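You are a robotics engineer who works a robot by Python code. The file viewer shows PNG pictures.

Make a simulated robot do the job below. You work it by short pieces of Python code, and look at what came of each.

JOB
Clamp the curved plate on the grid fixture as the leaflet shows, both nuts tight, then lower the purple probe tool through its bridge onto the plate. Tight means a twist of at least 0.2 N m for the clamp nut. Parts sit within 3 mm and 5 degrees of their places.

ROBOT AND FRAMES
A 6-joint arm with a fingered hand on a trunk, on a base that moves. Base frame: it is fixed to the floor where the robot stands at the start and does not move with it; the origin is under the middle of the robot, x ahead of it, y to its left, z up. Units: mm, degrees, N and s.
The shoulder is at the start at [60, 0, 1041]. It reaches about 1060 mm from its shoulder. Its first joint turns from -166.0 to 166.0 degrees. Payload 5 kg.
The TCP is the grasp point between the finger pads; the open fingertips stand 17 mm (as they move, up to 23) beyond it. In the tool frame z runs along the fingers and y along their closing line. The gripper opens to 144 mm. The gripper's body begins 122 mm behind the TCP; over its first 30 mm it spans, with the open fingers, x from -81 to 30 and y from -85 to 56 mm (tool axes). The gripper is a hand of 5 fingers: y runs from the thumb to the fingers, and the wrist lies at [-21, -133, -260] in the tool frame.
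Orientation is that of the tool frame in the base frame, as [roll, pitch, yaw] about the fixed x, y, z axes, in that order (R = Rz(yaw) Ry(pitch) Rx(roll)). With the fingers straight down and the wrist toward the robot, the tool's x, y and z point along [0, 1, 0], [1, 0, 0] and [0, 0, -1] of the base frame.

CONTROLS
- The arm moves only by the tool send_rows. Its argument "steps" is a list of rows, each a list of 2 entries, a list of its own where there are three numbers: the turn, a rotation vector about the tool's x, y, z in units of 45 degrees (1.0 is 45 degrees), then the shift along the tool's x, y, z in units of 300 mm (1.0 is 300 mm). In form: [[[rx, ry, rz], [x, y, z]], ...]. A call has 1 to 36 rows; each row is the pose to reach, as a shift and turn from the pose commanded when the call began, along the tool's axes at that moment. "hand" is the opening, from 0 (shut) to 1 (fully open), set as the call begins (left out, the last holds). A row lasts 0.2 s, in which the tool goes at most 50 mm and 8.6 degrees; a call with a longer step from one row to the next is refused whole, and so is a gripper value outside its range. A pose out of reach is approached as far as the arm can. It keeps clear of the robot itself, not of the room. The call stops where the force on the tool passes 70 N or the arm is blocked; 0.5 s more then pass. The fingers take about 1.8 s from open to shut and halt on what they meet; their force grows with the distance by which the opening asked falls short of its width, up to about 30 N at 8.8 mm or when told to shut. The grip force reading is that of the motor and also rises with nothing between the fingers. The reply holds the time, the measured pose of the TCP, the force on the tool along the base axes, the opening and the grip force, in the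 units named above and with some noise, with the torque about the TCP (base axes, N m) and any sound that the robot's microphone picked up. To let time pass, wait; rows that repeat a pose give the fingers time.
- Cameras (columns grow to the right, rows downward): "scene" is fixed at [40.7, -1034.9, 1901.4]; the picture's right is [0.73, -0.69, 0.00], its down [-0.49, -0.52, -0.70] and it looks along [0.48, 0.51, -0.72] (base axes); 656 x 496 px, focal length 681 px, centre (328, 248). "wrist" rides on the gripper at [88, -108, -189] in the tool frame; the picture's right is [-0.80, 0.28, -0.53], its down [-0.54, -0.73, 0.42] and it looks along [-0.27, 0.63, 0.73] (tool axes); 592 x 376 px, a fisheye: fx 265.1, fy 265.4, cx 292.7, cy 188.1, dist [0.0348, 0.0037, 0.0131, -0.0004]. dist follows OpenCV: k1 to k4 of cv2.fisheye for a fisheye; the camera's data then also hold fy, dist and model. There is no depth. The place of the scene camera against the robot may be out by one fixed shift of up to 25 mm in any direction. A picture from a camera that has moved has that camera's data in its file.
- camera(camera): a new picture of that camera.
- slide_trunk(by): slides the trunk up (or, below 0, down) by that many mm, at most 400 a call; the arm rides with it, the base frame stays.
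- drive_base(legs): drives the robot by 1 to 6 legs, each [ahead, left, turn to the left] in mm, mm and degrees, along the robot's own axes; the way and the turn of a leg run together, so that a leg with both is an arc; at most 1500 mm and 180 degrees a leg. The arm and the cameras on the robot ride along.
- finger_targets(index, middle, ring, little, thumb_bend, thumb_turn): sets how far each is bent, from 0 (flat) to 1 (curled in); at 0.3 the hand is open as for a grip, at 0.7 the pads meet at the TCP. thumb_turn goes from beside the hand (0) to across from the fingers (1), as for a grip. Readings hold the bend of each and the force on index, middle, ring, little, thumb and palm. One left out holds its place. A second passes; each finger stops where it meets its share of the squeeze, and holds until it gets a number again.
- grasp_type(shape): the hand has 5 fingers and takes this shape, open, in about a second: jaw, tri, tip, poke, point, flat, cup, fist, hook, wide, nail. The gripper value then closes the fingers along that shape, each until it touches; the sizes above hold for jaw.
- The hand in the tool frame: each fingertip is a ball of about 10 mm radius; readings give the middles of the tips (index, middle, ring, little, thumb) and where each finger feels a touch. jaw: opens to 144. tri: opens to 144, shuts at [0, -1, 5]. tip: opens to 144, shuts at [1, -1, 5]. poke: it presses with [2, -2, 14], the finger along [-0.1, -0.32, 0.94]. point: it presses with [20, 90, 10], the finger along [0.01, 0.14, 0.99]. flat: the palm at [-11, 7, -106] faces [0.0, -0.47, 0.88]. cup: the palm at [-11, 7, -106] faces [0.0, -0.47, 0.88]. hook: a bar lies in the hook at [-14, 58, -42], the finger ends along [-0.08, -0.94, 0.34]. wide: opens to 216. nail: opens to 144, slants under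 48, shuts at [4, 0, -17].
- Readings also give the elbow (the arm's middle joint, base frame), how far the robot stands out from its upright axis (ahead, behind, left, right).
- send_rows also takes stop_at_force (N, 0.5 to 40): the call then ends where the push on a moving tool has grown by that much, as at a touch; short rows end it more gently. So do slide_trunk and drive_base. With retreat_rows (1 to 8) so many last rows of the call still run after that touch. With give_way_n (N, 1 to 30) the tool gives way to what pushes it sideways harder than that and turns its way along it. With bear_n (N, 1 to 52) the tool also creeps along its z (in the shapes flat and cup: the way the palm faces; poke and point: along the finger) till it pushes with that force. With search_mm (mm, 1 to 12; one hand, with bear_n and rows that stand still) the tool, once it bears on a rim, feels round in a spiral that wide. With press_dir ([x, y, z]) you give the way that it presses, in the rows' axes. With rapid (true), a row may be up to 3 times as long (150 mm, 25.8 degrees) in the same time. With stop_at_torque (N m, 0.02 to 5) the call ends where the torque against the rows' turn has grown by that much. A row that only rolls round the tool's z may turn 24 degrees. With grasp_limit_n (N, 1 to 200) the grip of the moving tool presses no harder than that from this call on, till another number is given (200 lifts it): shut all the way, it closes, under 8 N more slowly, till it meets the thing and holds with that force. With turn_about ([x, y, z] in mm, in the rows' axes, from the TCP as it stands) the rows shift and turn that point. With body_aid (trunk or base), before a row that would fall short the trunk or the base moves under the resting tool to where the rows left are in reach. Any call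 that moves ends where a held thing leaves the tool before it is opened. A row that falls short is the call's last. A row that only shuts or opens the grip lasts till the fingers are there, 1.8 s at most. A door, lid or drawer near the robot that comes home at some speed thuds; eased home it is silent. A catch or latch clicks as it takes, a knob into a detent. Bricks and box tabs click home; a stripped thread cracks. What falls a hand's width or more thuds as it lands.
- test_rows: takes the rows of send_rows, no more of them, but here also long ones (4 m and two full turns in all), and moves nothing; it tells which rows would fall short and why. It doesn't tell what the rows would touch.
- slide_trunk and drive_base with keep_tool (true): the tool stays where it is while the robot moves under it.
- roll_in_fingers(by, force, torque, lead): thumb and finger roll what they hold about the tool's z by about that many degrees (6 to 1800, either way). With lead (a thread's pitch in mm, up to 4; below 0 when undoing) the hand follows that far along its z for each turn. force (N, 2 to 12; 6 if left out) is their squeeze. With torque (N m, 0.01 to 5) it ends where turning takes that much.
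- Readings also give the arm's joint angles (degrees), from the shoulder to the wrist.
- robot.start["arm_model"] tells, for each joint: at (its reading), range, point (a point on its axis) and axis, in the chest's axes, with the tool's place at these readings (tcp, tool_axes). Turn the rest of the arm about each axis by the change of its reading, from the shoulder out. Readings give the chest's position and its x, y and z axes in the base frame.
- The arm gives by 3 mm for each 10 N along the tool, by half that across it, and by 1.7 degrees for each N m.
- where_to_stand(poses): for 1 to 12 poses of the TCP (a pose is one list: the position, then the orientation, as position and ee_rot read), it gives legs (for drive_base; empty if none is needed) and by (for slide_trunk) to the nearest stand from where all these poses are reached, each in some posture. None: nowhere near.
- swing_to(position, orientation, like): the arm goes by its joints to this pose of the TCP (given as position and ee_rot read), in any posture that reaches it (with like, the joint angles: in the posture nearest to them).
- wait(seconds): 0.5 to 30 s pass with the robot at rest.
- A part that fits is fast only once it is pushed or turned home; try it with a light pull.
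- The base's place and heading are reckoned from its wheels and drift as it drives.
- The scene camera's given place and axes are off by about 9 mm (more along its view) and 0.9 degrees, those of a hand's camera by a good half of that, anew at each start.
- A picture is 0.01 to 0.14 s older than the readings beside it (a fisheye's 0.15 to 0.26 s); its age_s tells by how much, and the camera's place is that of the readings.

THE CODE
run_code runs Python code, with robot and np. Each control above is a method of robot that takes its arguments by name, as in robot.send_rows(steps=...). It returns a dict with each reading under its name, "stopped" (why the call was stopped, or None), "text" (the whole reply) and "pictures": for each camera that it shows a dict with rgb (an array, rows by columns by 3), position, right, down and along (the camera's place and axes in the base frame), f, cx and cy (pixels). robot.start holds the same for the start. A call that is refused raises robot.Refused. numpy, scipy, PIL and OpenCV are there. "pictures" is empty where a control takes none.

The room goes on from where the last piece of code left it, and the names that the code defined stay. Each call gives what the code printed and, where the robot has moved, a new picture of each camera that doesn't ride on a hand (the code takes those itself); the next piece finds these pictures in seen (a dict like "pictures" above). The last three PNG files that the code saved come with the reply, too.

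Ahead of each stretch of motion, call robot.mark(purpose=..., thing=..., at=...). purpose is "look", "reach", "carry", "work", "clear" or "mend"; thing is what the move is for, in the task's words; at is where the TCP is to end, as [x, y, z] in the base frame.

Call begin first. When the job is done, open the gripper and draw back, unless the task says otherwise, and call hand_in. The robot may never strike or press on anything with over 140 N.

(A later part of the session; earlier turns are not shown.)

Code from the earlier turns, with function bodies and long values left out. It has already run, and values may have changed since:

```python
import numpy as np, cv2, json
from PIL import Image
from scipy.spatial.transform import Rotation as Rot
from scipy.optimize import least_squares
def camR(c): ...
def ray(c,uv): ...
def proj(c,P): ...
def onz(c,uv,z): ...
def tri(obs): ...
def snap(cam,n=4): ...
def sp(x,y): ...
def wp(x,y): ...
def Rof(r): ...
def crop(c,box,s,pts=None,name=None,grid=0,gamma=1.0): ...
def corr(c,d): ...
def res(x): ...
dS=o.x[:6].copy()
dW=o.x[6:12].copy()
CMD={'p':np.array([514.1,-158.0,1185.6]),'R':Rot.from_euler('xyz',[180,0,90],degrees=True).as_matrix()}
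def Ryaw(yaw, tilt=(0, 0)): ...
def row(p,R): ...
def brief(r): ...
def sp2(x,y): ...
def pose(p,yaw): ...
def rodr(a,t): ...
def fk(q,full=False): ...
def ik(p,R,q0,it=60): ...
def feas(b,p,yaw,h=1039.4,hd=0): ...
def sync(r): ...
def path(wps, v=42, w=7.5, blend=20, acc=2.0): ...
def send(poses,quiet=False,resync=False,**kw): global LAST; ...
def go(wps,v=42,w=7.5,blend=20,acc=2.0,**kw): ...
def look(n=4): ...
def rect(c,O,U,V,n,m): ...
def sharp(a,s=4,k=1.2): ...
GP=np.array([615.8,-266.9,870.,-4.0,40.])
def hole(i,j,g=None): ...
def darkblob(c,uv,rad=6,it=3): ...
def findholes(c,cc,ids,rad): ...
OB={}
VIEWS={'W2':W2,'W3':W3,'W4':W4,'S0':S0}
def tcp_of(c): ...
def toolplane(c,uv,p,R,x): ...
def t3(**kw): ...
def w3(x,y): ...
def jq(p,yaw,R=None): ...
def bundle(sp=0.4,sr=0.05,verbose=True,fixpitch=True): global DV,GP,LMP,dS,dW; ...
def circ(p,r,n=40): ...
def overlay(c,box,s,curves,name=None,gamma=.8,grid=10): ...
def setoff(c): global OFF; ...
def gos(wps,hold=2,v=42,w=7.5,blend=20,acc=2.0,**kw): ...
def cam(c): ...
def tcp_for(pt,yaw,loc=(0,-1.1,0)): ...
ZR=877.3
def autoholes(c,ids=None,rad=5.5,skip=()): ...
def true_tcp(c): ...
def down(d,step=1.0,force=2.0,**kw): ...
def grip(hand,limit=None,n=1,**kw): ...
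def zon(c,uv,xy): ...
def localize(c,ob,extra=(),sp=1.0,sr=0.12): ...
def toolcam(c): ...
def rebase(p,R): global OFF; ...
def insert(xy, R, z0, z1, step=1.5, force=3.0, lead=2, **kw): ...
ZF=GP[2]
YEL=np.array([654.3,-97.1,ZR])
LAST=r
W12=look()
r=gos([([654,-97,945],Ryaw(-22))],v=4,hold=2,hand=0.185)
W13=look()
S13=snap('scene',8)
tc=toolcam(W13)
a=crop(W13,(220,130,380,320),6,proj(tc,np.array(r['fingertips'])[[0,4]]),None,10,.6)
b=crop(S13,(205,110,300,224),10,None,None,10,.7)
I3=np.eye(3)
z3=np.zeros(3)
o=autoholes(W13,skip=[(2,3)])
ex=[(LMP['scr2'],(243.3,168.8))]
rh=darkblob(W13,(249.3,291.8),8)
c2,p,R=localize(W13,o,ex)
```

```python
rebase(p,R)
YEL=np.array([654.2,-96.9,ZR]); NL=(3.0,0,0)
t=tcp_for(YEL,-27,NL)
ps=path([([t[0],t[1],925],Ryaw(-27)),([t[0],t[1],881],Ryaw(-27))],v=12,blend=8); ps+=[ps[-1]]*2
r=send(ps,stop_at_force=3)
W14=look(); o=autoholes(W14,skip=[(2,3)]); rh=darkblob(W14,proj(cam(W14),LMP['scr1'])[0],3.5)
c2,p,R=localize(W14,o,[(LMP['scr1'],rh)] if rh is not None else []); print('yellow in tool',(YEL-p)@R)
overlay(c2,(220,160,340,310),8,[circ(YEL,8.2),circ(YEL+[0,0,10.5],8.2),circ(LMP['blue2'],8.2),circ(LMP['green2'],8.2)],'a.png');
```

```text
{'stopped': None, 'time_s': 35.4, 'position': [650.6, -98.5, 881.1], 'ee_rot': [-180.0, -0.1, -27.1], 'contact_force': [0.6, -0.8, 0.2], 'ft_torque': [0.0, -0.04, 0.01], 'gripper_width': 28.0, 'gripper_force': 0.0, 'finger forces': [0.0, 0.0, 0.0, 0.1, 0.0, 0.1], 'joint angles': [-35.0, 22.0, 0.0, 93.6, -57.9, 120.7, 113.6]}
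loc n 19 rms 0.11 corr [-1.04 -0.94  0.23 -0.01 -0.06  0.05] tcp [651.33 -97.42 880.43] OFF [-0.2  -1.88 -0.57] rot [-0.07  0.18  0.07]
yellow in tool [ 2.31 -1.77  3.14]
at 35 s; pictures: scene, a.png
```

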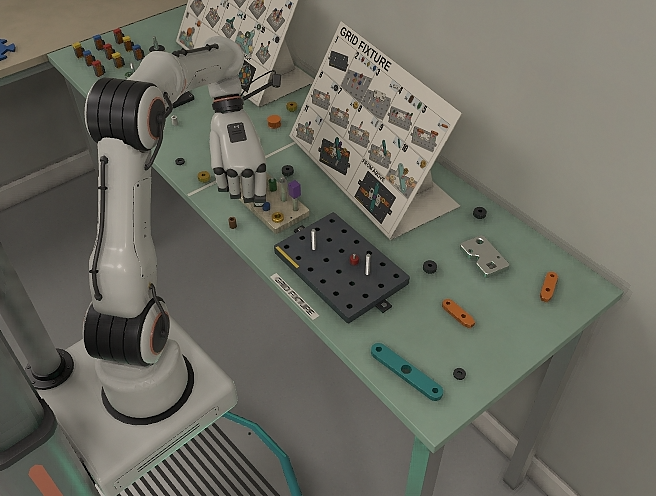

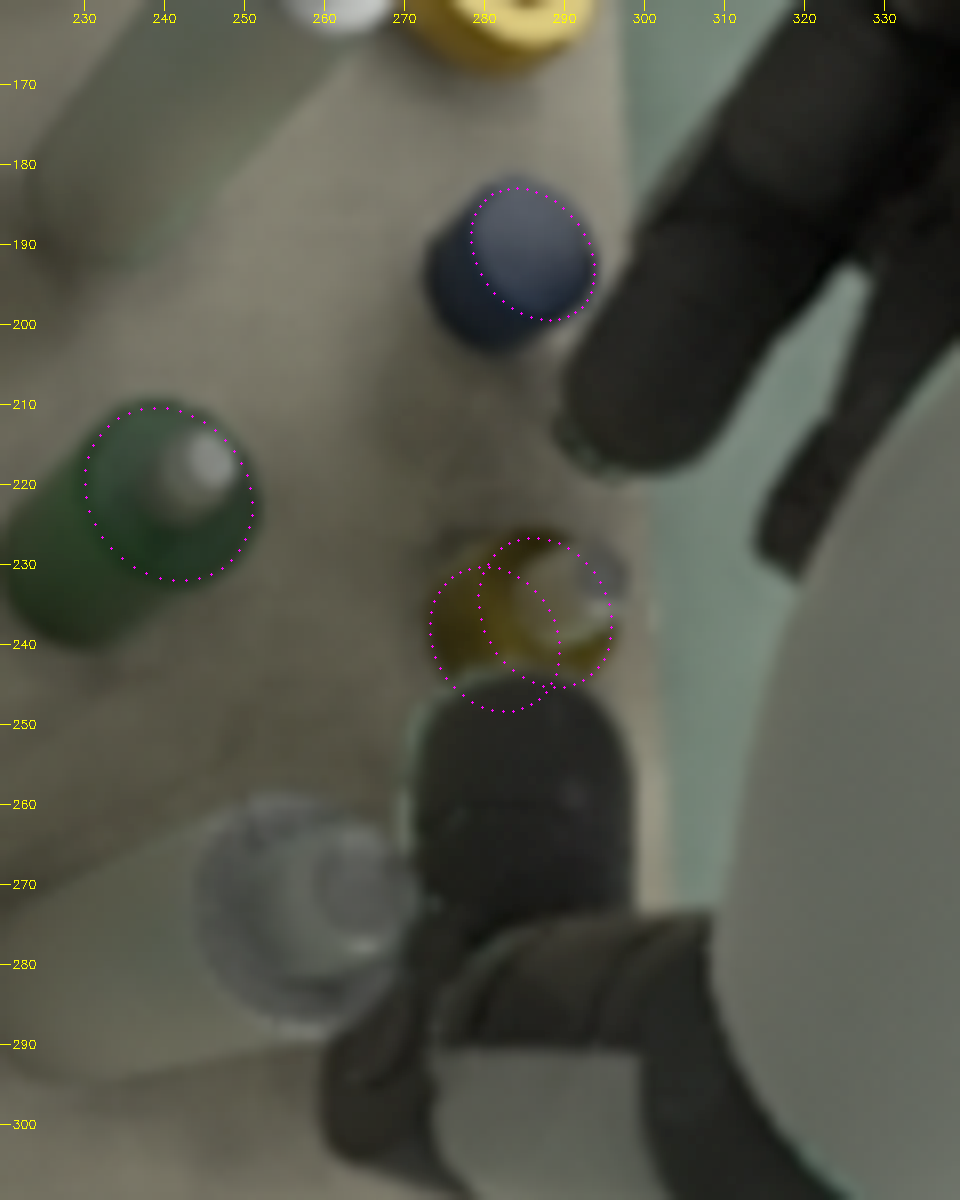

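```python
rebase(p,R)
t=p+R@np.array([-0.4,-1.2,0])
r=insert(t,Ryaw(-27),877,867,1.0,2.5); print(r['text'].split('\n')[-1])
r=grip(0,8,bear_n=3); print(r['text'])
W15=look()
crop(W15,(250,190,330,270),12,None,'a.png',5,0.5);
```

```text
{'stopped': "stopped in row 12: the force on the tool changed by as much as was asked; the commanded pose now lies on the row's line, as far along as the tool got", 'time_s': 38.4, 'position': [652.6, -96.5, 868.8], 'ee_rot': [179.9, -0.1, -27.1], 'contact_force': [0.1, 1.0, 3.4], 'ft_torque': [-0.04, -0.01, -0.01], 'gripper_width': 26.9, 'gripper_force': 0.0, 'finger forces': [2.3, 0.1, 0.0, 0.0, 0.0, 0.0], 'joint angles': [-35.1, 22.9, 0.0, 93.9, -56.9, 119.0, 115.0]}
tips [3.2, 23.5, -15.8] [2.5, -24.7, -18.0] [[9.1, 21.9, -7.7], None, None, None, None]
stopped in row 12: the force on the tool changed by as much as was asked; the commanded pose now lies on the row's line, as far along as the tool got
{'stopped': None, 'time_s': 40.5, 'position': [652.8, -98.4, 870.7], 'ee_rot': [179.9, -0.2, -27.2], 'contact_force': [-1.9, -3.3, 3.3], 'ft_torque': [-0.03, -0.04, -0.05], 'gripper_width': 13.4, 'gripper_force': 7.9, 'finger forces': [11.1, 0.0, 0.1, 0.0, 4.7, 0.0], 'joint angles': [-35.1, 22.8, 0.0, 94.1, -56.8, 118.9, 115.2]}
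tips [4.2, 15.8, -15.7] [2.4, -17.4, -17.0]
time_s: 40.5
position: [652.8, -98.4, 870.7]
ee_rot: [179.9, -0.2, -27.2]
contact_force: [-1.9, -3.3, 3.3]
ft_torque: [-0.03, -0.04, -0.05]
gripper_width: 13.4
gripper_force: 7.9
shape: nail
bend: [0.73, 1.0, 1.0, 1.0, 0.51, 1.0]
finger forces: [11.1, 0.0, 0.1, 0.0, 4.7, 0.0]
fingertips: [[4.2, 15.8, -15.7], [-12.2, -4.4, -81.8], [-35.9, -8.8, -91.6], [-51.9, -9.5, -98.9], [2.4, -17.4, -17.0]]
touch: [[3.6, 9.4, -13.5], -, -, -, [2.4, -9.1, -17.1]]
joint angles: [-35.1, 22.8, 0.0, 94.1, -56.8, 118.9, 115.2]
elbow: [377.6, -192.9, 1283.4]
joints allow a turn about the tool's z of: [80.0, -120.0]
trunk travel left (down, up): [-380.0, 210.0]
robot x, y, heading: [179.4, -289.3, 0.1]
stands out: [629.0, 319.0, 379.0, 319.0]
chest position: [176.5, -287.4, 970.0]
chest axes: [[1.0, 0.0012, -0.0006], [-0.0012, 1.0, -0.0009], [0.0006, 0.0009, 1.0]]
at 40 s; pictures: scene, a.png
```

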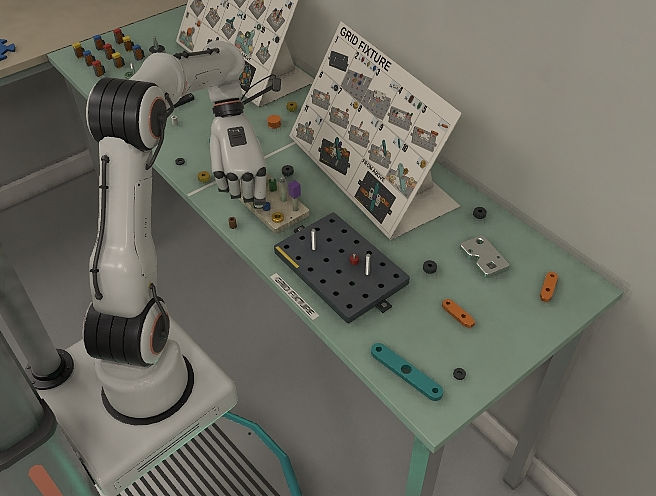

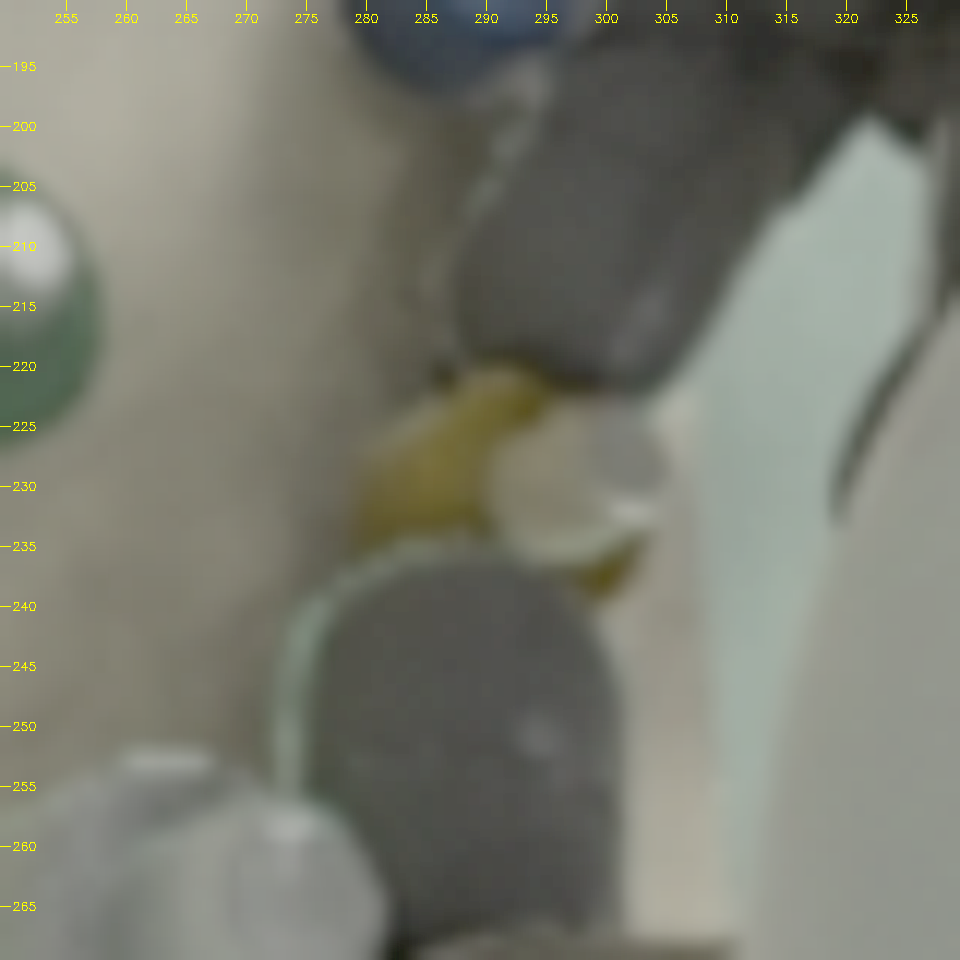

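```python
def zsync(r):
    CMD['p'][2]=r['position'][2]-max(0,r['contact_force'][2])*0.3
zsync(LAST)
robot.mark(purpose='carry',thing='yellow locating pin',at=[float(v) for v in hole(1,2)+[0,0,-7]])
def lift_carry(wps,first=24,vfirst=8,hold=2,**kw):
    p=CMD['p'].copy(); R=CMD['R']; n=int(round(first/vfirst))
    pre=[(p+[0,0,3],R)]+[(p+[0,0,3+vfirst*(i+1)],R) for i in range(n)]
    CMD['p']=pre[-1][0]
    ps=path(wps,blend=25,acc=1.5); CMD['p']=p
    ps=pre+ps+[ps[-1]]*hold; assert len(ps)<=36,len(ps)
    r=send(ps,**kw); print('tips',r['fingertips'][0],r['fingertips'][4],r.get('touch')); return r
p=CMD['p'].copy(); t=tcp_for(hole(1,2),46,NL)
r=lift_carry([([p[0],p[1],962],Ryaw(-27)),([t[0],t[1],962],Ryaw(46)),([t[0],t[1],ZF+12],Ryaw(46))],first=16)
W16=look(); S16=snap('scene',8)
o=autoholes(W16,skip=[(2,3),(1,2)]); print(o.keys())
crop(W16,(100,100,400,376),4,list(o.values()),'a.png',10,.6);
```

```text
{'stopped': None, 'time_s': 45.2, 'position': [638.6, -345.6, 890.9], 'ee_rot': [-179.8, 0.0, 46.1], 'contact_force': [0.8, 0.3, -0.1], 'ft_torque': [0.0, 0.01, 0.01], 'gripper_width': 10.4, 'gripper_force': 8.3, 'finger forces': [6.7, 0.0, 0.0, 0.0, 6.8, 0.1], 'joint angles': [-4.1, -20.3, 0.0, 139.1, -54.1, 49.6, 61.5]}
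tips [4.9, 14.9, -15.7] [2.4, -17.4, -17.0] [[2.2, 7.7, -7.5], None, None, None, [2.0, -10.4, -7.7]]
dict_keys([(0, 0), (0, 1), (1, 0), (1, 3), (2, 0), (2, 1), (2, 2), (3, 0), (3, 1), (3, 2), (3, 3)])
at 45 s; pictures: scene, a.png
```

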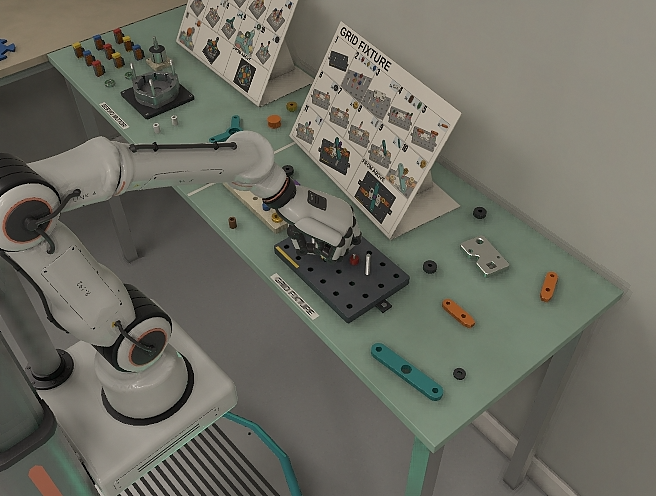

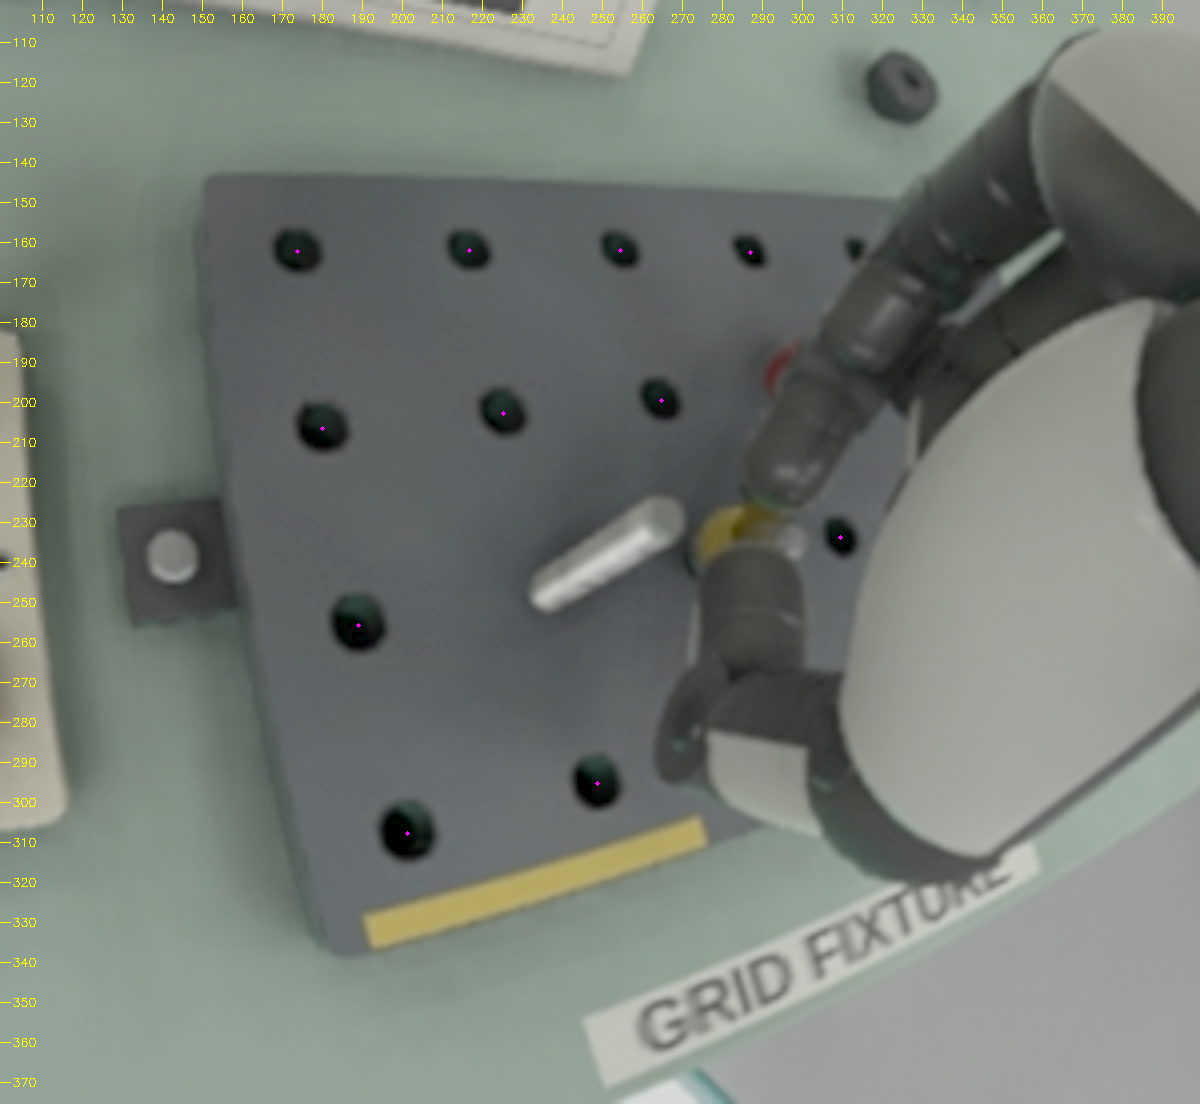

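```python
VIEWS['W16']=W16; OB['W16']=o
C=bundle(sp=0.8,sr=0.08,verbose=False); print(dW,GP); ZF=GP[2]
c2,p,R=localize(W16,o); print('hole in tool',(hole(1,2)-p)@R)
def pinmodel(x,y,zt,h=10.3,rp=4.0,hp=8.0): return [circ([x,y,zt],8.1),circ([x,y,zt+h],8.1),circ([x,y,zt-hp],rp-1.2,12),circ([x,y,zt],rp,16)]
ims=[overlay(toolcam(W15),(268,212,312,252),20,pinmodel(3,0,-17.3),None,.5,5),overlay(toolcam(W16),(268,212,312,252),20,pinmodel(2.5,-1.3,-11.5)+[(circ(hole(1,2),4.5,20)-p)@R],None,.5,5)]
Image.fromarray(np.hstack(ims)).save('a.png')
crop(S16,(285,205,375,285),12,None,'b.png',5,0.6);
```

```text
[ 5.23  3.85  0.82 -0.39  0.3  -0.41] [ 606.04 -259.9   880.29   -4.08   40.  ]
loc n 11 rms 0.05 corr [ 0.3  -0.37 -0.45 -0.04  0.01 -0.05] tcp [ 638.71 -345.17  892.37] OFF [ 0.64 -0.44 -0.09] rot [ 0.13  0.01 -0.14]
hole in tool [ 2.96 -0.69 12.08]
at 45 s; pictures: a.png, b.png
```

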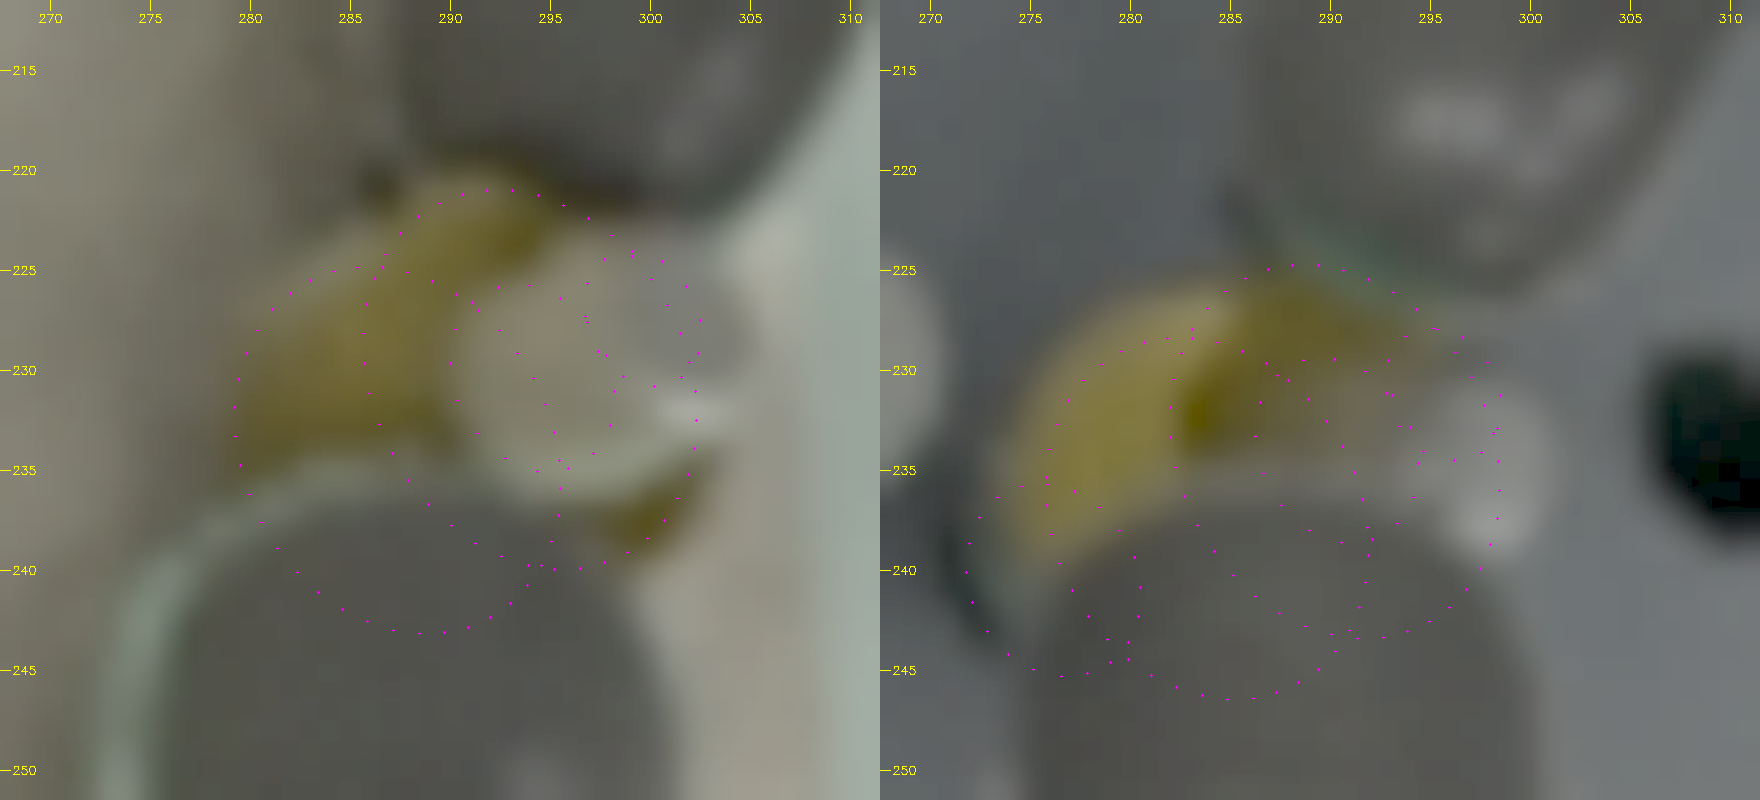

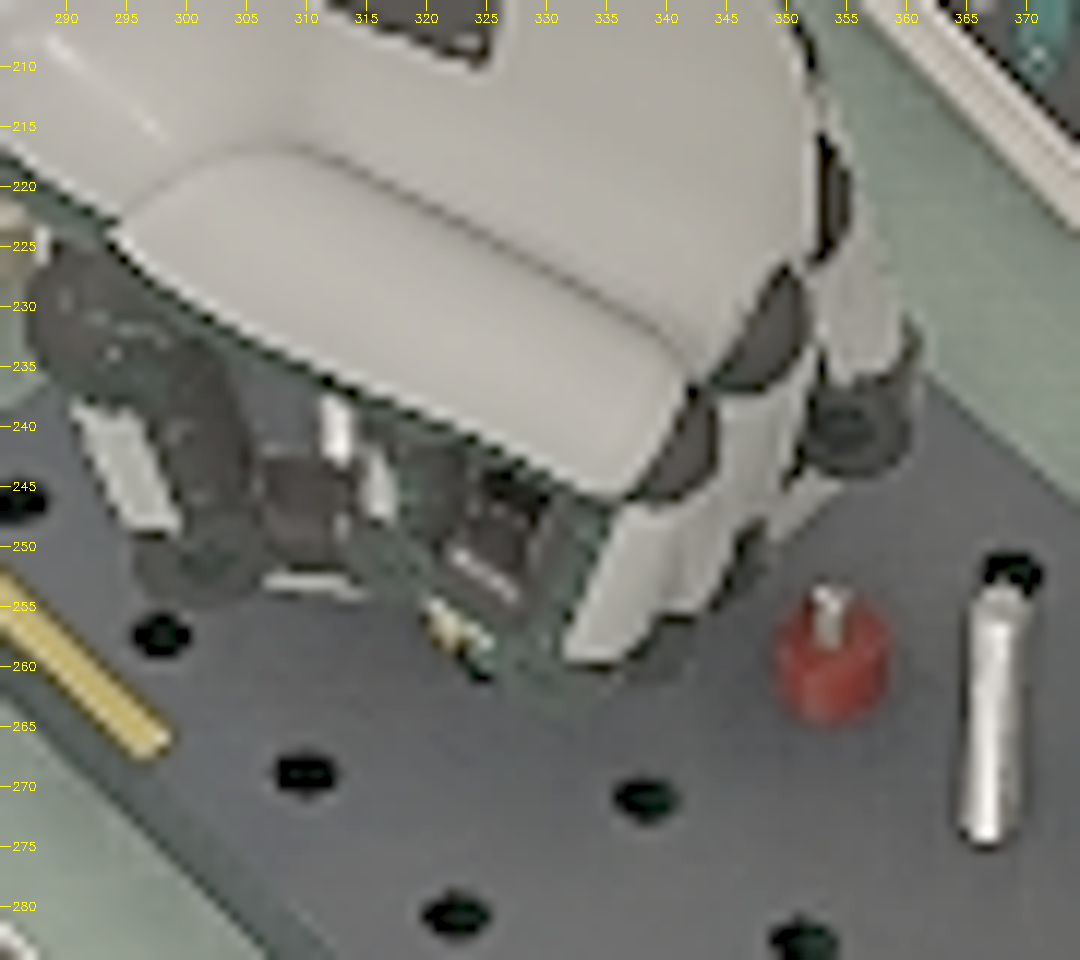

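```python
def circ3(c,a,r,n=60):
    a=np.array(a,float); a/=np.linalg.norm(a); u=np.cross(a,[0,1,0]); u/=np.linalg.norm(u); v=np.cross(a,u)
    t=np.linspace(0,2*np.pi,n,endpoint=False); return np.array(c)+r*(np.cos(t)[:,None]*u+np.sin(t)[:,None]*v)
def sil_dist(cm,circles,pts):
    # signed distance (px) of pts to the convex hull of projected circles
    uv=np.vstack([proj(cm,c) for c in circles]); h=cv2.convexHull((uv*50).astype(np.float32))
    return np.array([cv2.pointPolygonTest(h,(float(p[0]*50),float(p[1]*50)),True)/50 for p in pts])
tc=toolcam(W16)
print('upright pin top z',[ (z,proj(tc,[3,0,z])[0]) for z in (-26,-28,-30)])
sil=[(273.6,236),(275.3,231.5),(278,228.2),(282,226.0),(286,225.2)]
rim=[(282.2,233),(283.2,229.5),(286,226.3)]
def mod(x):
    a=Rot.from_rotvec(np.radians([x[3],x[4],0])).apply([0,0,1]); c=x[:3]
    return c,a,circ3(c,a,8.2),circ3(c+10.3*a,a,8.2)
def res(x,hp=11):
    c,a,t,b=mod(x); n=np.array([2.1,-1.3,-7.6])-c
    return np.r_[sil_dist(tc,[t,b],sil)/.4,sil_dist(tc,[t],rim)/.7,(proj(tc,c-hp*a)[0]-(297.7,235))/.4,(n-(n@a)*a)/1.0]
o_=least_squares(res,np.array([2.5,-1.3,-11.5,-10,0.]),diff_step=1e-2,x_scale=[1,1,1,5,5]); print(o_.x,o_.fun)
c,a,t,b=mod(o_.x); print('axis',a,'shank tip',c+a*21)
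overlay(tc,(268,212,312,252),20,[t[::2],b[::2],circ3(c-11*a,a,3,14),circ3(c+21*a,a,3,14)],'a.png',.5,5);
```

```text
upright pin top z [(-26, array([300.12, 227.14])), (-28, array([301.55, 226.37])), (-30, array([303.  , 225.59]))]
[  1.96  -1.57  -9.33 -10.52  11.28] [-1.88  0.63  1.52 -0.22 -1.4   0.74  0.34 -0.08  0.2  -0.06 -0.2  -0.05  0.05]
axis [0.19 0.18 0.96] shank tip [ 6.05  2.24 10.91]
at 45 s; pictures: a.png
```

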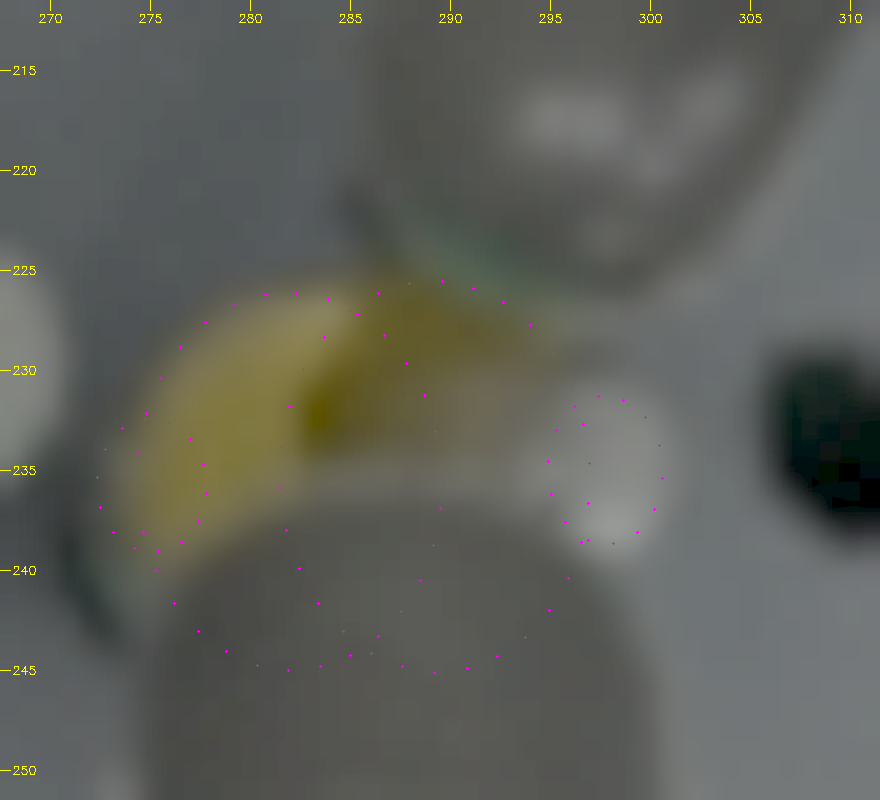

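```python
rebase(p,R)
def upright(R,a,frac=1.0):
    w=R@np.array(a); w/=np.linalg.norm(w); d=np.array([0,0,-1.]); ax=np.cross(w,d); s=np.linalg.norm(ax)
    return Rot.from_rotvec(ax/s*np.arcsin(s)*frac).as_matrix()@R if s>1e-9 else R
tipl=c+a*21; Rn=upright(R,a,0.9)
tgt=hole(1,2)+[0,0,4.5]-Rn@tipl
print(tgt,jq(tgt,0,Rn))
r=gos([(p+[0,0,3],R),(tgt,Rn)],v=4,w=4,blend=2,acc=1,hold=2); print(r.get('touch'))
W17=look(); S17=snap('scene',8)
o=autoholes(W17,skip=[(2,3),(1,2)]); c2,p,R=localize(W17,o); print('hole in tool',(hole(1,2)-p)@R,'tip-hole',p+R@tipl-hole(1,2))
mods=[t[::2],b[::2],circ3(c-11*a,a,3,14),circ3(c+21*a,a,3,14)]
A=overlay(toolcam(W17),(262,212,312,256),20,mods+[(circ(hole(1,2),4.5,20)-p)@R],None,.5,5)
B=overlay(corr(S17,dS),(302,236,346,280),20,[p+m@R.T for m in mods],None,.6,5)
Image.fromarray(np.hstack([A,B])).save('a.png')
```

```text
[ 637.22 -345.2   896.82] (array([ -3.96, -10.77, 127.74, -50.23,  64.36,  44.31]), np.float64(0.0))
{'stopped': None, 'time_s': 47.1, 'position': [637.6, -346.3, 896.8], 'ee_rot': [-170.6, 10.4, 46.9], 'contact_force': [0.4, 0.3, -0.1], 'ft_torque': [0.04, 0.0, 0.04], 'gripper_width': 10.4, 'gripper_force': 7.4, 'finger forces': [6.3, 0.0, 0.1, 0.0, 6.5, 0.0], 'joint angles': [-4.0, -10.6, 0.0, 127.5, -50.5, 64.6, 44.4]}
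[[1.5, 8.3, -7.9], None, None, None, [1.0, -10.0, -8.6]]
loc n 11 rms 0.07 corr [ 0.46 -0.09 -0.21 -0.01  0.02 -0.16] tcp [ 638.2  -345.49  896.06] OFF [ 0.98 -0.3  -0.76] rot [-0.07 -0.2   0.04]
hole in tool [ 6.31  1.94 14.76] tip-hole [ 0.96 -0.34  3.73]
at 47 s; pictures: scene, a.png
```

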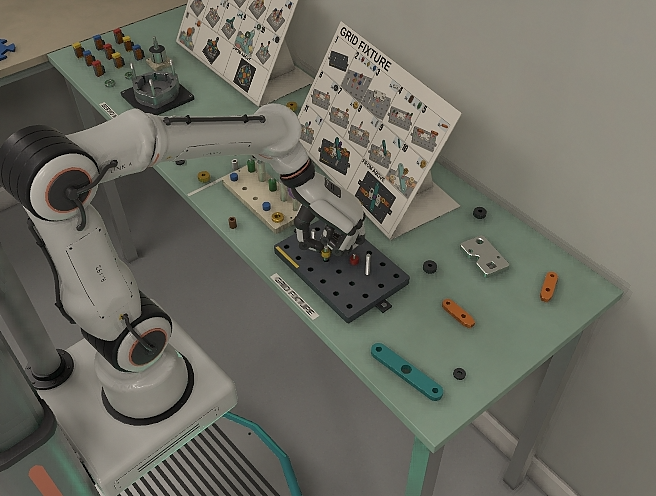

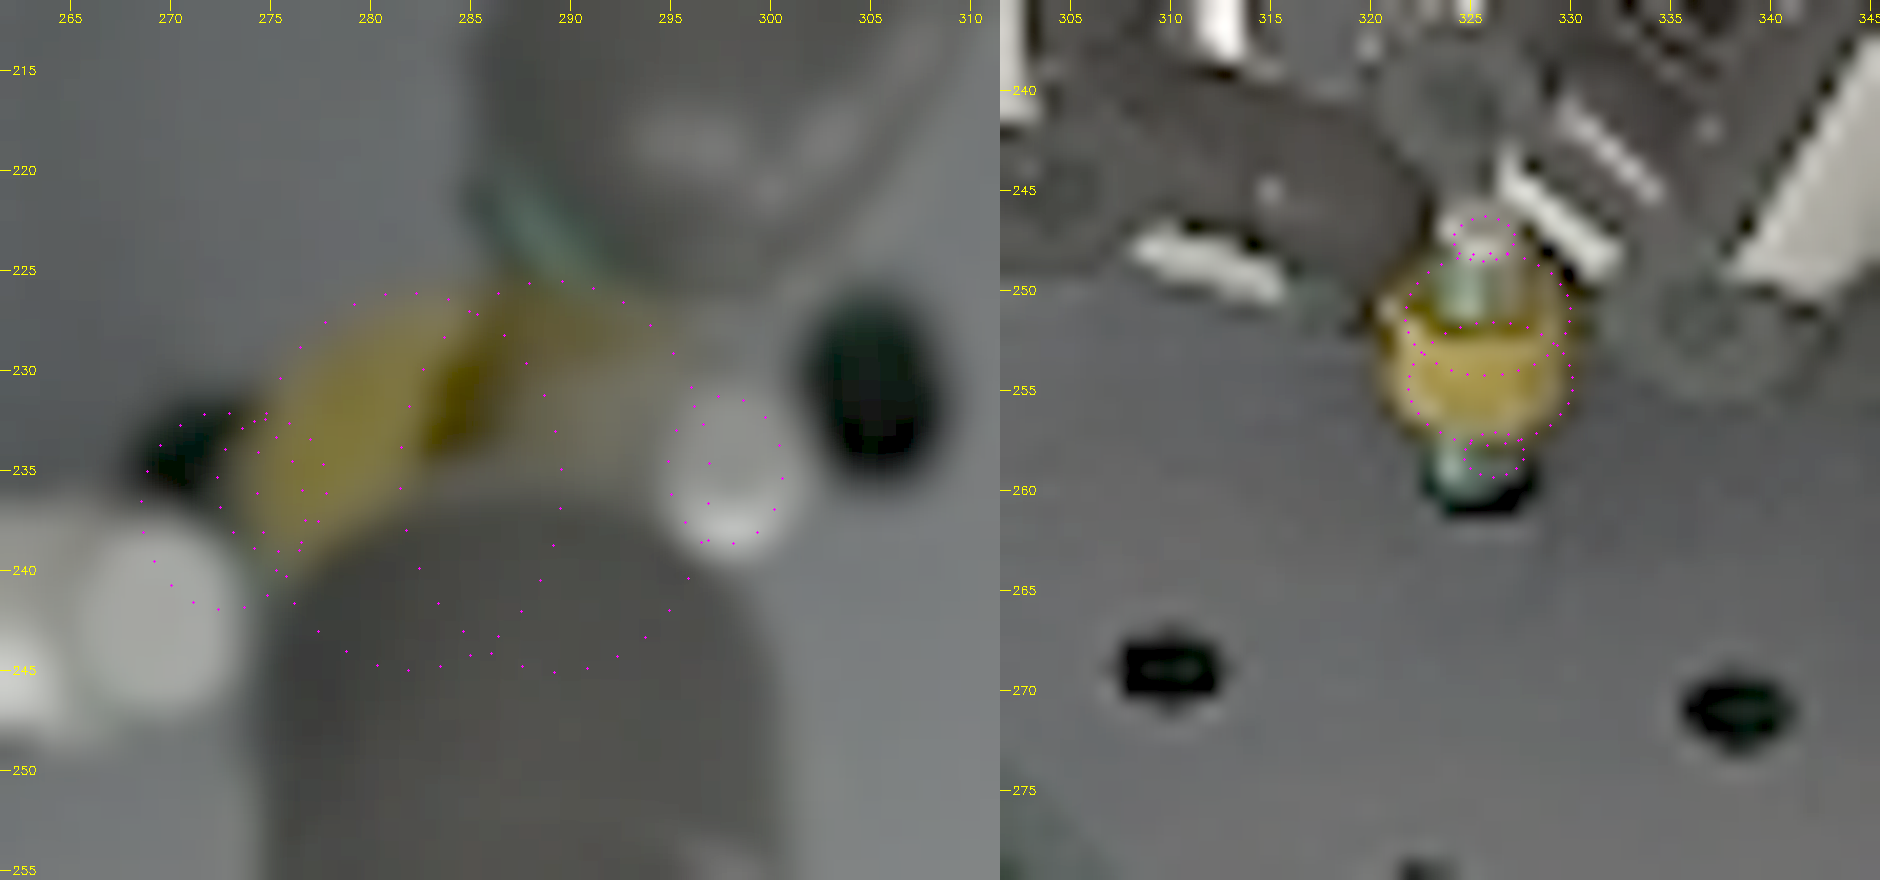

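```python
rebase(p,R)
r=insert(p[:2]+[-0.4,0.3],R,p[2]-2,p[2]-17,1.0,2.5,lead=1)
W18=look(); S18=snap('scene',8)
o=autoholes(W18,skip=[(2,3),(1,2)]); c2,p,R=localize(W18,o)
H=hole(1,2); seat=[circ(H,8.2),circ(H+[0,0,10.3],8.2),circ(H+[0,0,21],3,12)]
A=overlay(c2,(262,212,312,256),20,seat,None,.5,5)
B=overlay(corr(S18,dS),(302,236,346,280),20,seat,None,.6,5)
Image.fromarray(np.hstack([A,B])).save('a.png')
```

```text
{'stopped': "stopped in row 5: the force on the tool changed by as much as was asked; the commanded pose now lies on the row's line, as far along as the tool got", 'time_s': 48.7, 'position': [638.2, -345.4, 892.4], 'ee_rot': [-170.6, 10.2, 46.8], 'contact_force': [0.3, 0.8, -0.7], 'ft_torque': [0.01, 0.05, -0.01], 'gripper_width': 11.0, 'gripper_force': 7.5, 'finger forces': [6.4, 0.0, 0.1, 0.0, 6.5, 0.0], 'joint angles': [-4.1, -10.5, 0.0, 127.9, -50.6, 64.1, 45.1]}
tips [4.9, 14.9, -15.7] [2.4, -17.4, -17.0] [[1.0, 8.3, -7.8], None, None, None, [0.9, -10.6, -7.3]]
loc n 11 rms 0.08 corr [ 0.26 -0.47  0.26 -0.01 -0.02 -0.03] tcp [ 636.94 -345.81  892.57] OFF [-0.86 -0.62  0.17] rot [-0.02 -0.02  0.06]
at 49 s; pictures: scene, a.png
```

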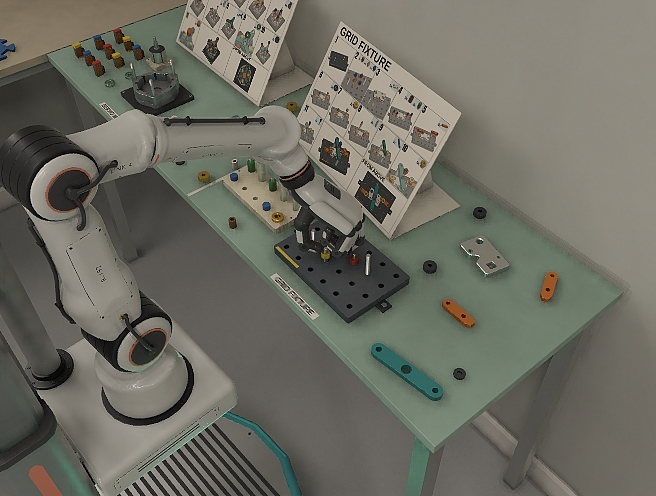

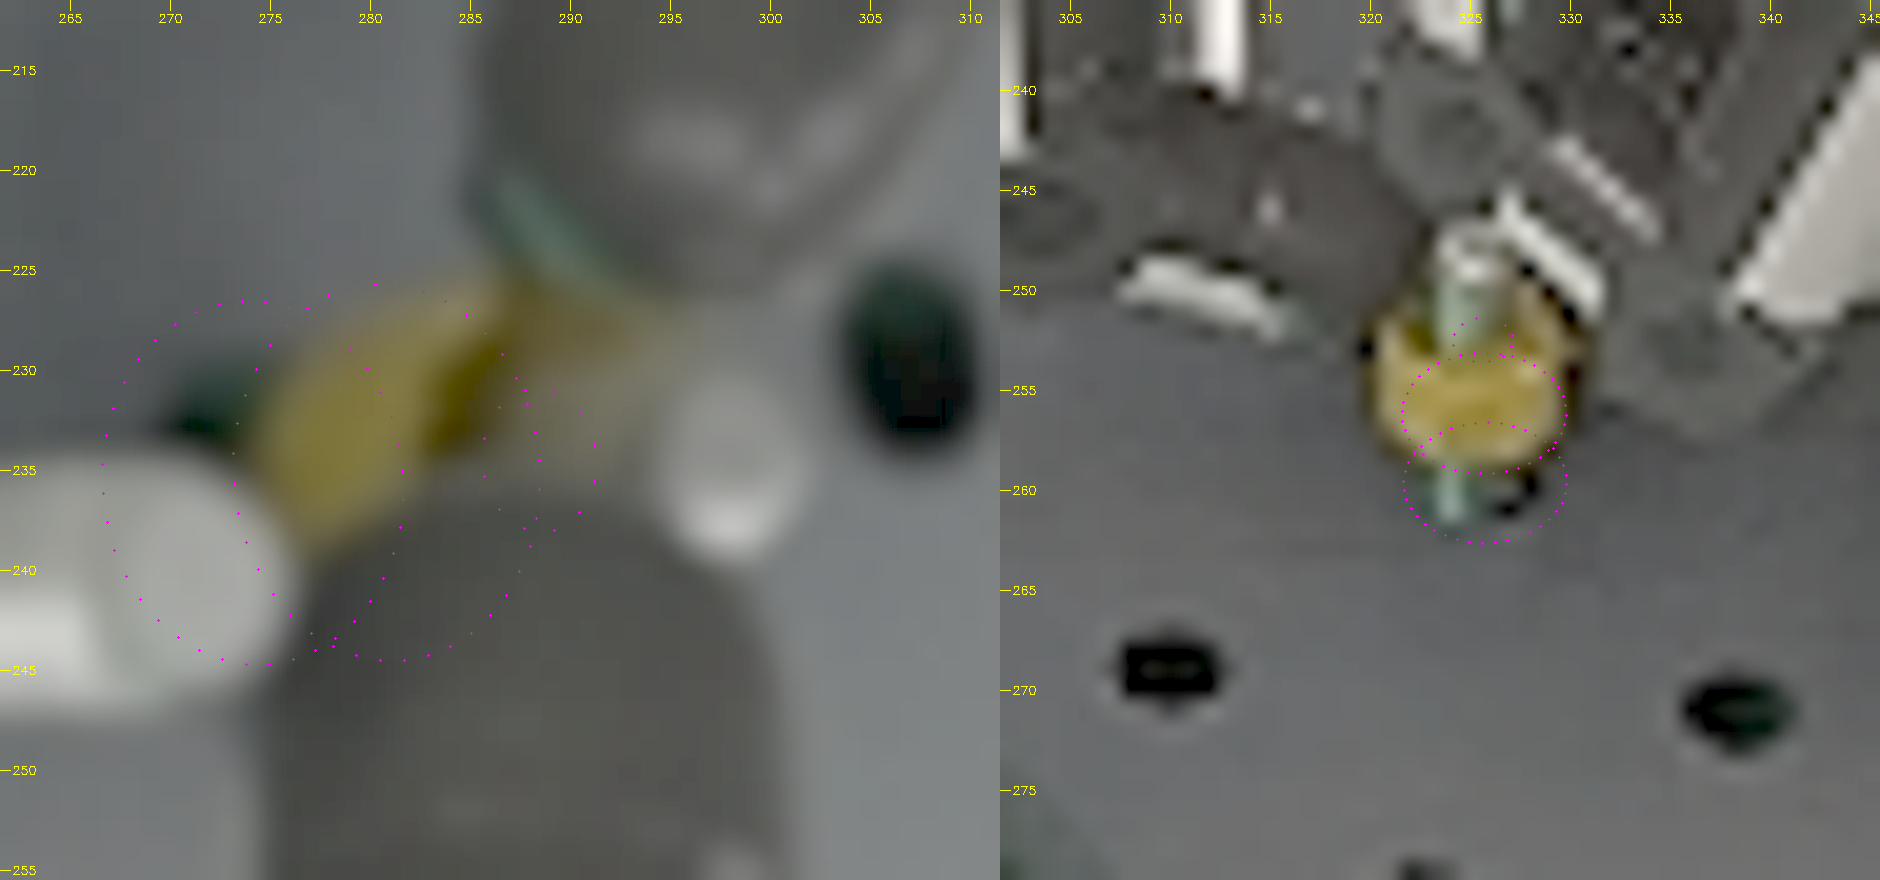

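```python
rebase(p,R)
robot.mark(purpose='work',thing='yellow locating pin',at=[638.7,-345.7,881])
xy=p[:2]+[1.8,0.0]
ps=[(p+[0.3,0,1.5],R),(np.r_[xy,p[2]+1.5],R)]+[(np.r_[xy,p[2]+1.5-i],R) for i in range(1,15)]
r=send(ps,stop_at_force=3); print(r.get('touch'))
def check_seat(H,skip,box=(262,212,312,256),extra=None):
    W=look(); S=snap('scene',8)
    o=autoholes(W,skip=skip); c2,p,R=localize(W,o)
    seat=[circ(H,8.2),circ(H+[0,0,10.3],8.2)] if extra is None else extra
    u=proj(corr(S,dS),H)[0]
    A=overlay(c2,box,880//(box[3]-box[1]),seat,None,.5,5)
    B=overlay(corr(S,dS),(int(u[0])-22,int(u[1])-26,int(u[0])+22,int(u[1])+18),20,seat,None,.6,5)
    h=min(A.shape[0],B.shape[0]); Image.fromarray(np.hstack([A[:h],B[:h]])).save('a.png'); return c2,p,R
c2,p,R=check_seat(H,[(2,3),(1,2)])
```

```text
{'stopped': "stopped in row 7: the force on the tool changed by as much as was asked; the commanded pose now lies on the row's line, as far along as the tool got", 'time_s': 50.6, 'position': [639.7, -345.0, 892.3], 'ee_rot': [-170.6, 10.2, 46.8], 'contact_force': [0.1, 0.9, 0.2], 'ft_torque': [0.02, 0.04, 0.0], 'gripper_width': 10.9, 'gripper_force': 8.1, 'finger forces': [6.2, 0.1, 0.0, 0.0, 6.3, 0.0], 'joint angles': [-4.1, -10.1, 0.0, 127.7, -50.6, 64.0, 45.1]}
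[[2.2, 8.3, -10.1], None, None, None, [1.4, -10.7, -8.3]]
loc n 11 rms 0.08 corr [-0.03  0.08  0.06 -0.08 -0.1  -0.08] tcp [ 639.25 -345.16  892.  ] OFF [-0.45 -0.16 -0.3 ] rot [ 0.06 -0.1  -0.13]
at 51 s; pictures: scene, a.png
```

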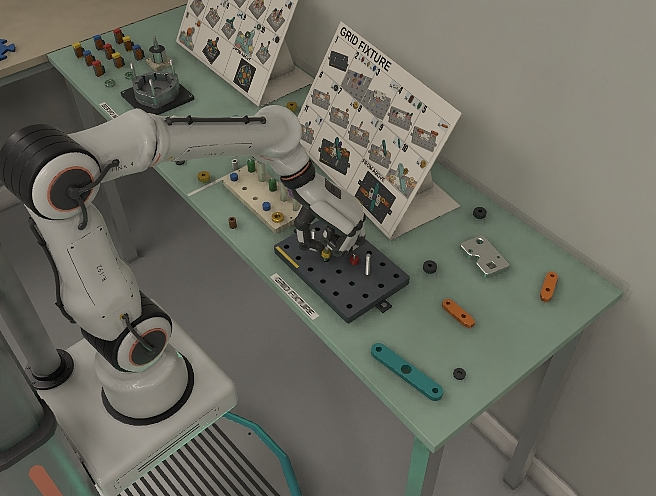

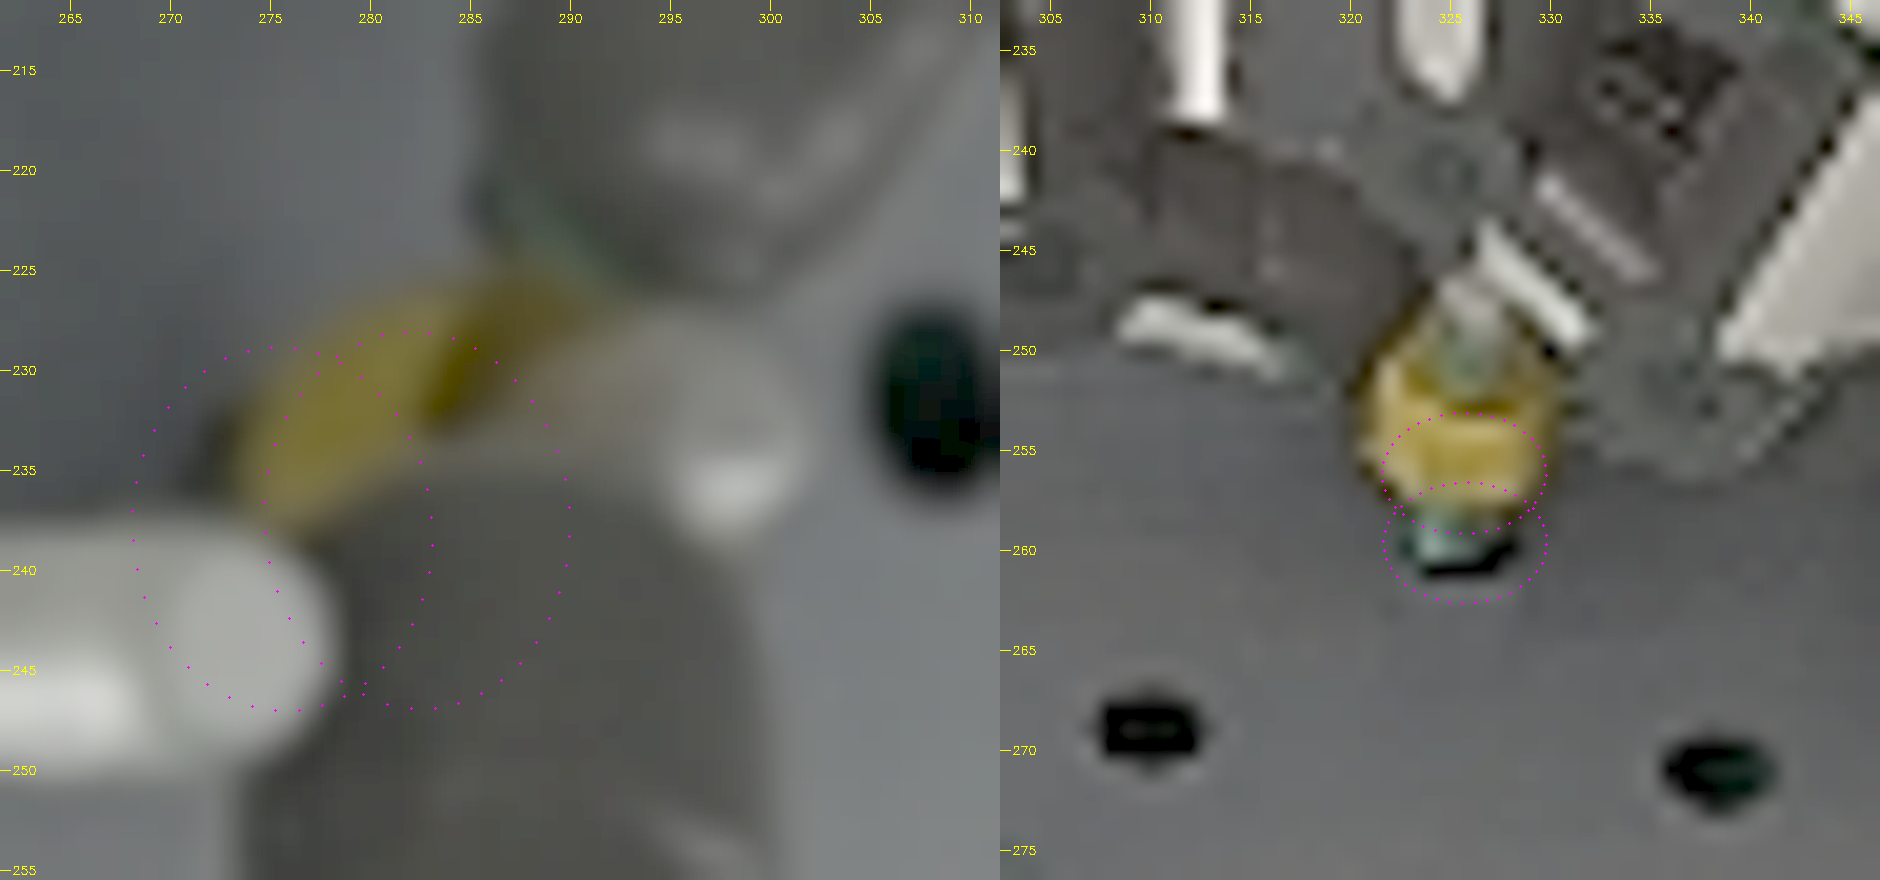

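```python
S19=snap('scene',12); Sc=corr(S19,dS)
print('hole px',proj(Sc,H),OB['S0'][(1,2)], darkblob(S19,OB['S0'][(1,3)],5)-OB['S0'][(1,3)])
sil=[(273.3,235),(275.3,231),(279,227.7),(283,226)]; rim=[(282.8,232),(284.5,228.5)]
def modw(x):
    a=Rot.from_rotvec(np.radians([x[3],x[4],0])).apply([0,0,-1]); c=H+x[:3]
    return c,a,circ3(c,a,8.2),circ3(c+10.3*a,a,8.2),circ3(c+(10.3+x[5])*a,a,3.1)
def res(x):
    c,a,t,b,s=modw(x); us=proj(Sc,s); ub=proj(Sc,b); ut=proj(Sc,t)
    return np.r_[sil_dist(c2,[t,b],sil)/.5,sil_dist(c2,[t],rim)/.8,(proj(c2,c-11*a)[0]-(298,233.2))/.5,
      (proj(Sc,c-11*a)[0]-(325.7,246.8))/.4,(ub[:,1].max()-257.9)/.3,((ub[:,0].mean()+ut[:,0].mean())/2-325.6)/.25,(us[:,1].max()-260.2)/.3,(us[:,0].mean()-325.2)/.25,(x[5]-10.5)/2,(s.mean(0)[2]-H[2]+0.3)/.7]
o_=least_squares(res,np.array([0,0,21,0,0,10.5]),diff_step=None,x_scale=[1,1,1,5,5,1],jac='3-point',method='trf') if False else None
def lsq(res,x0,steps):
    x=np.array(x0,float); steps=np.array(steps,float)
    for it in range(30):
        f=res(x); J=np.array([(res(x+np.eye(len(x))[i]*steps[i])-res(x-np.eye(len(x))[i]*steps[i]))/2 for i in range(len(x))]).T
        d=-np.linalg.solve(J.T@J+1e-4*np.eye(len(x)),J.T@f); x+=0.6*d*steps
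    return x,res(x)
x,f=lsq(res,[0,0,21,0,0,10.5],[.2,.2,.2,1,1,.2]); print(x,f)
c,a,t,b,s=modw(x); print('axis',a,'tip-hole',s.mean(0)-H)
mods=[t[::2],b[::2],circ3(c-11*a,a,3,14),s[::3]]
A=overlay(c2,(262,212,312,256),20,mods,None,.5,5); B=overlay(Sc,(303,233,347,277),20,mods,None,.6,5)
Image.fromarray(np.hstack([A,B])).save('a.png')
```

```text
hole px [[325.74 259.62]] [325.75 259.56] [-0.01 -0.06]
[ 1.81  1.48 22.54  1.83  3.5  12.51] [-1.66  0.18  0.46 -0.94  1.4   1.45 -0.15  0.74  0.96  1.11 -0.77  0.14 -0.3  -0.19  1.    0.13]
axis [-0.06  0.03 -1.  ] tip-hole [ 0.42  2.21 -0.21]
at 51 s; pictures: a.png
```

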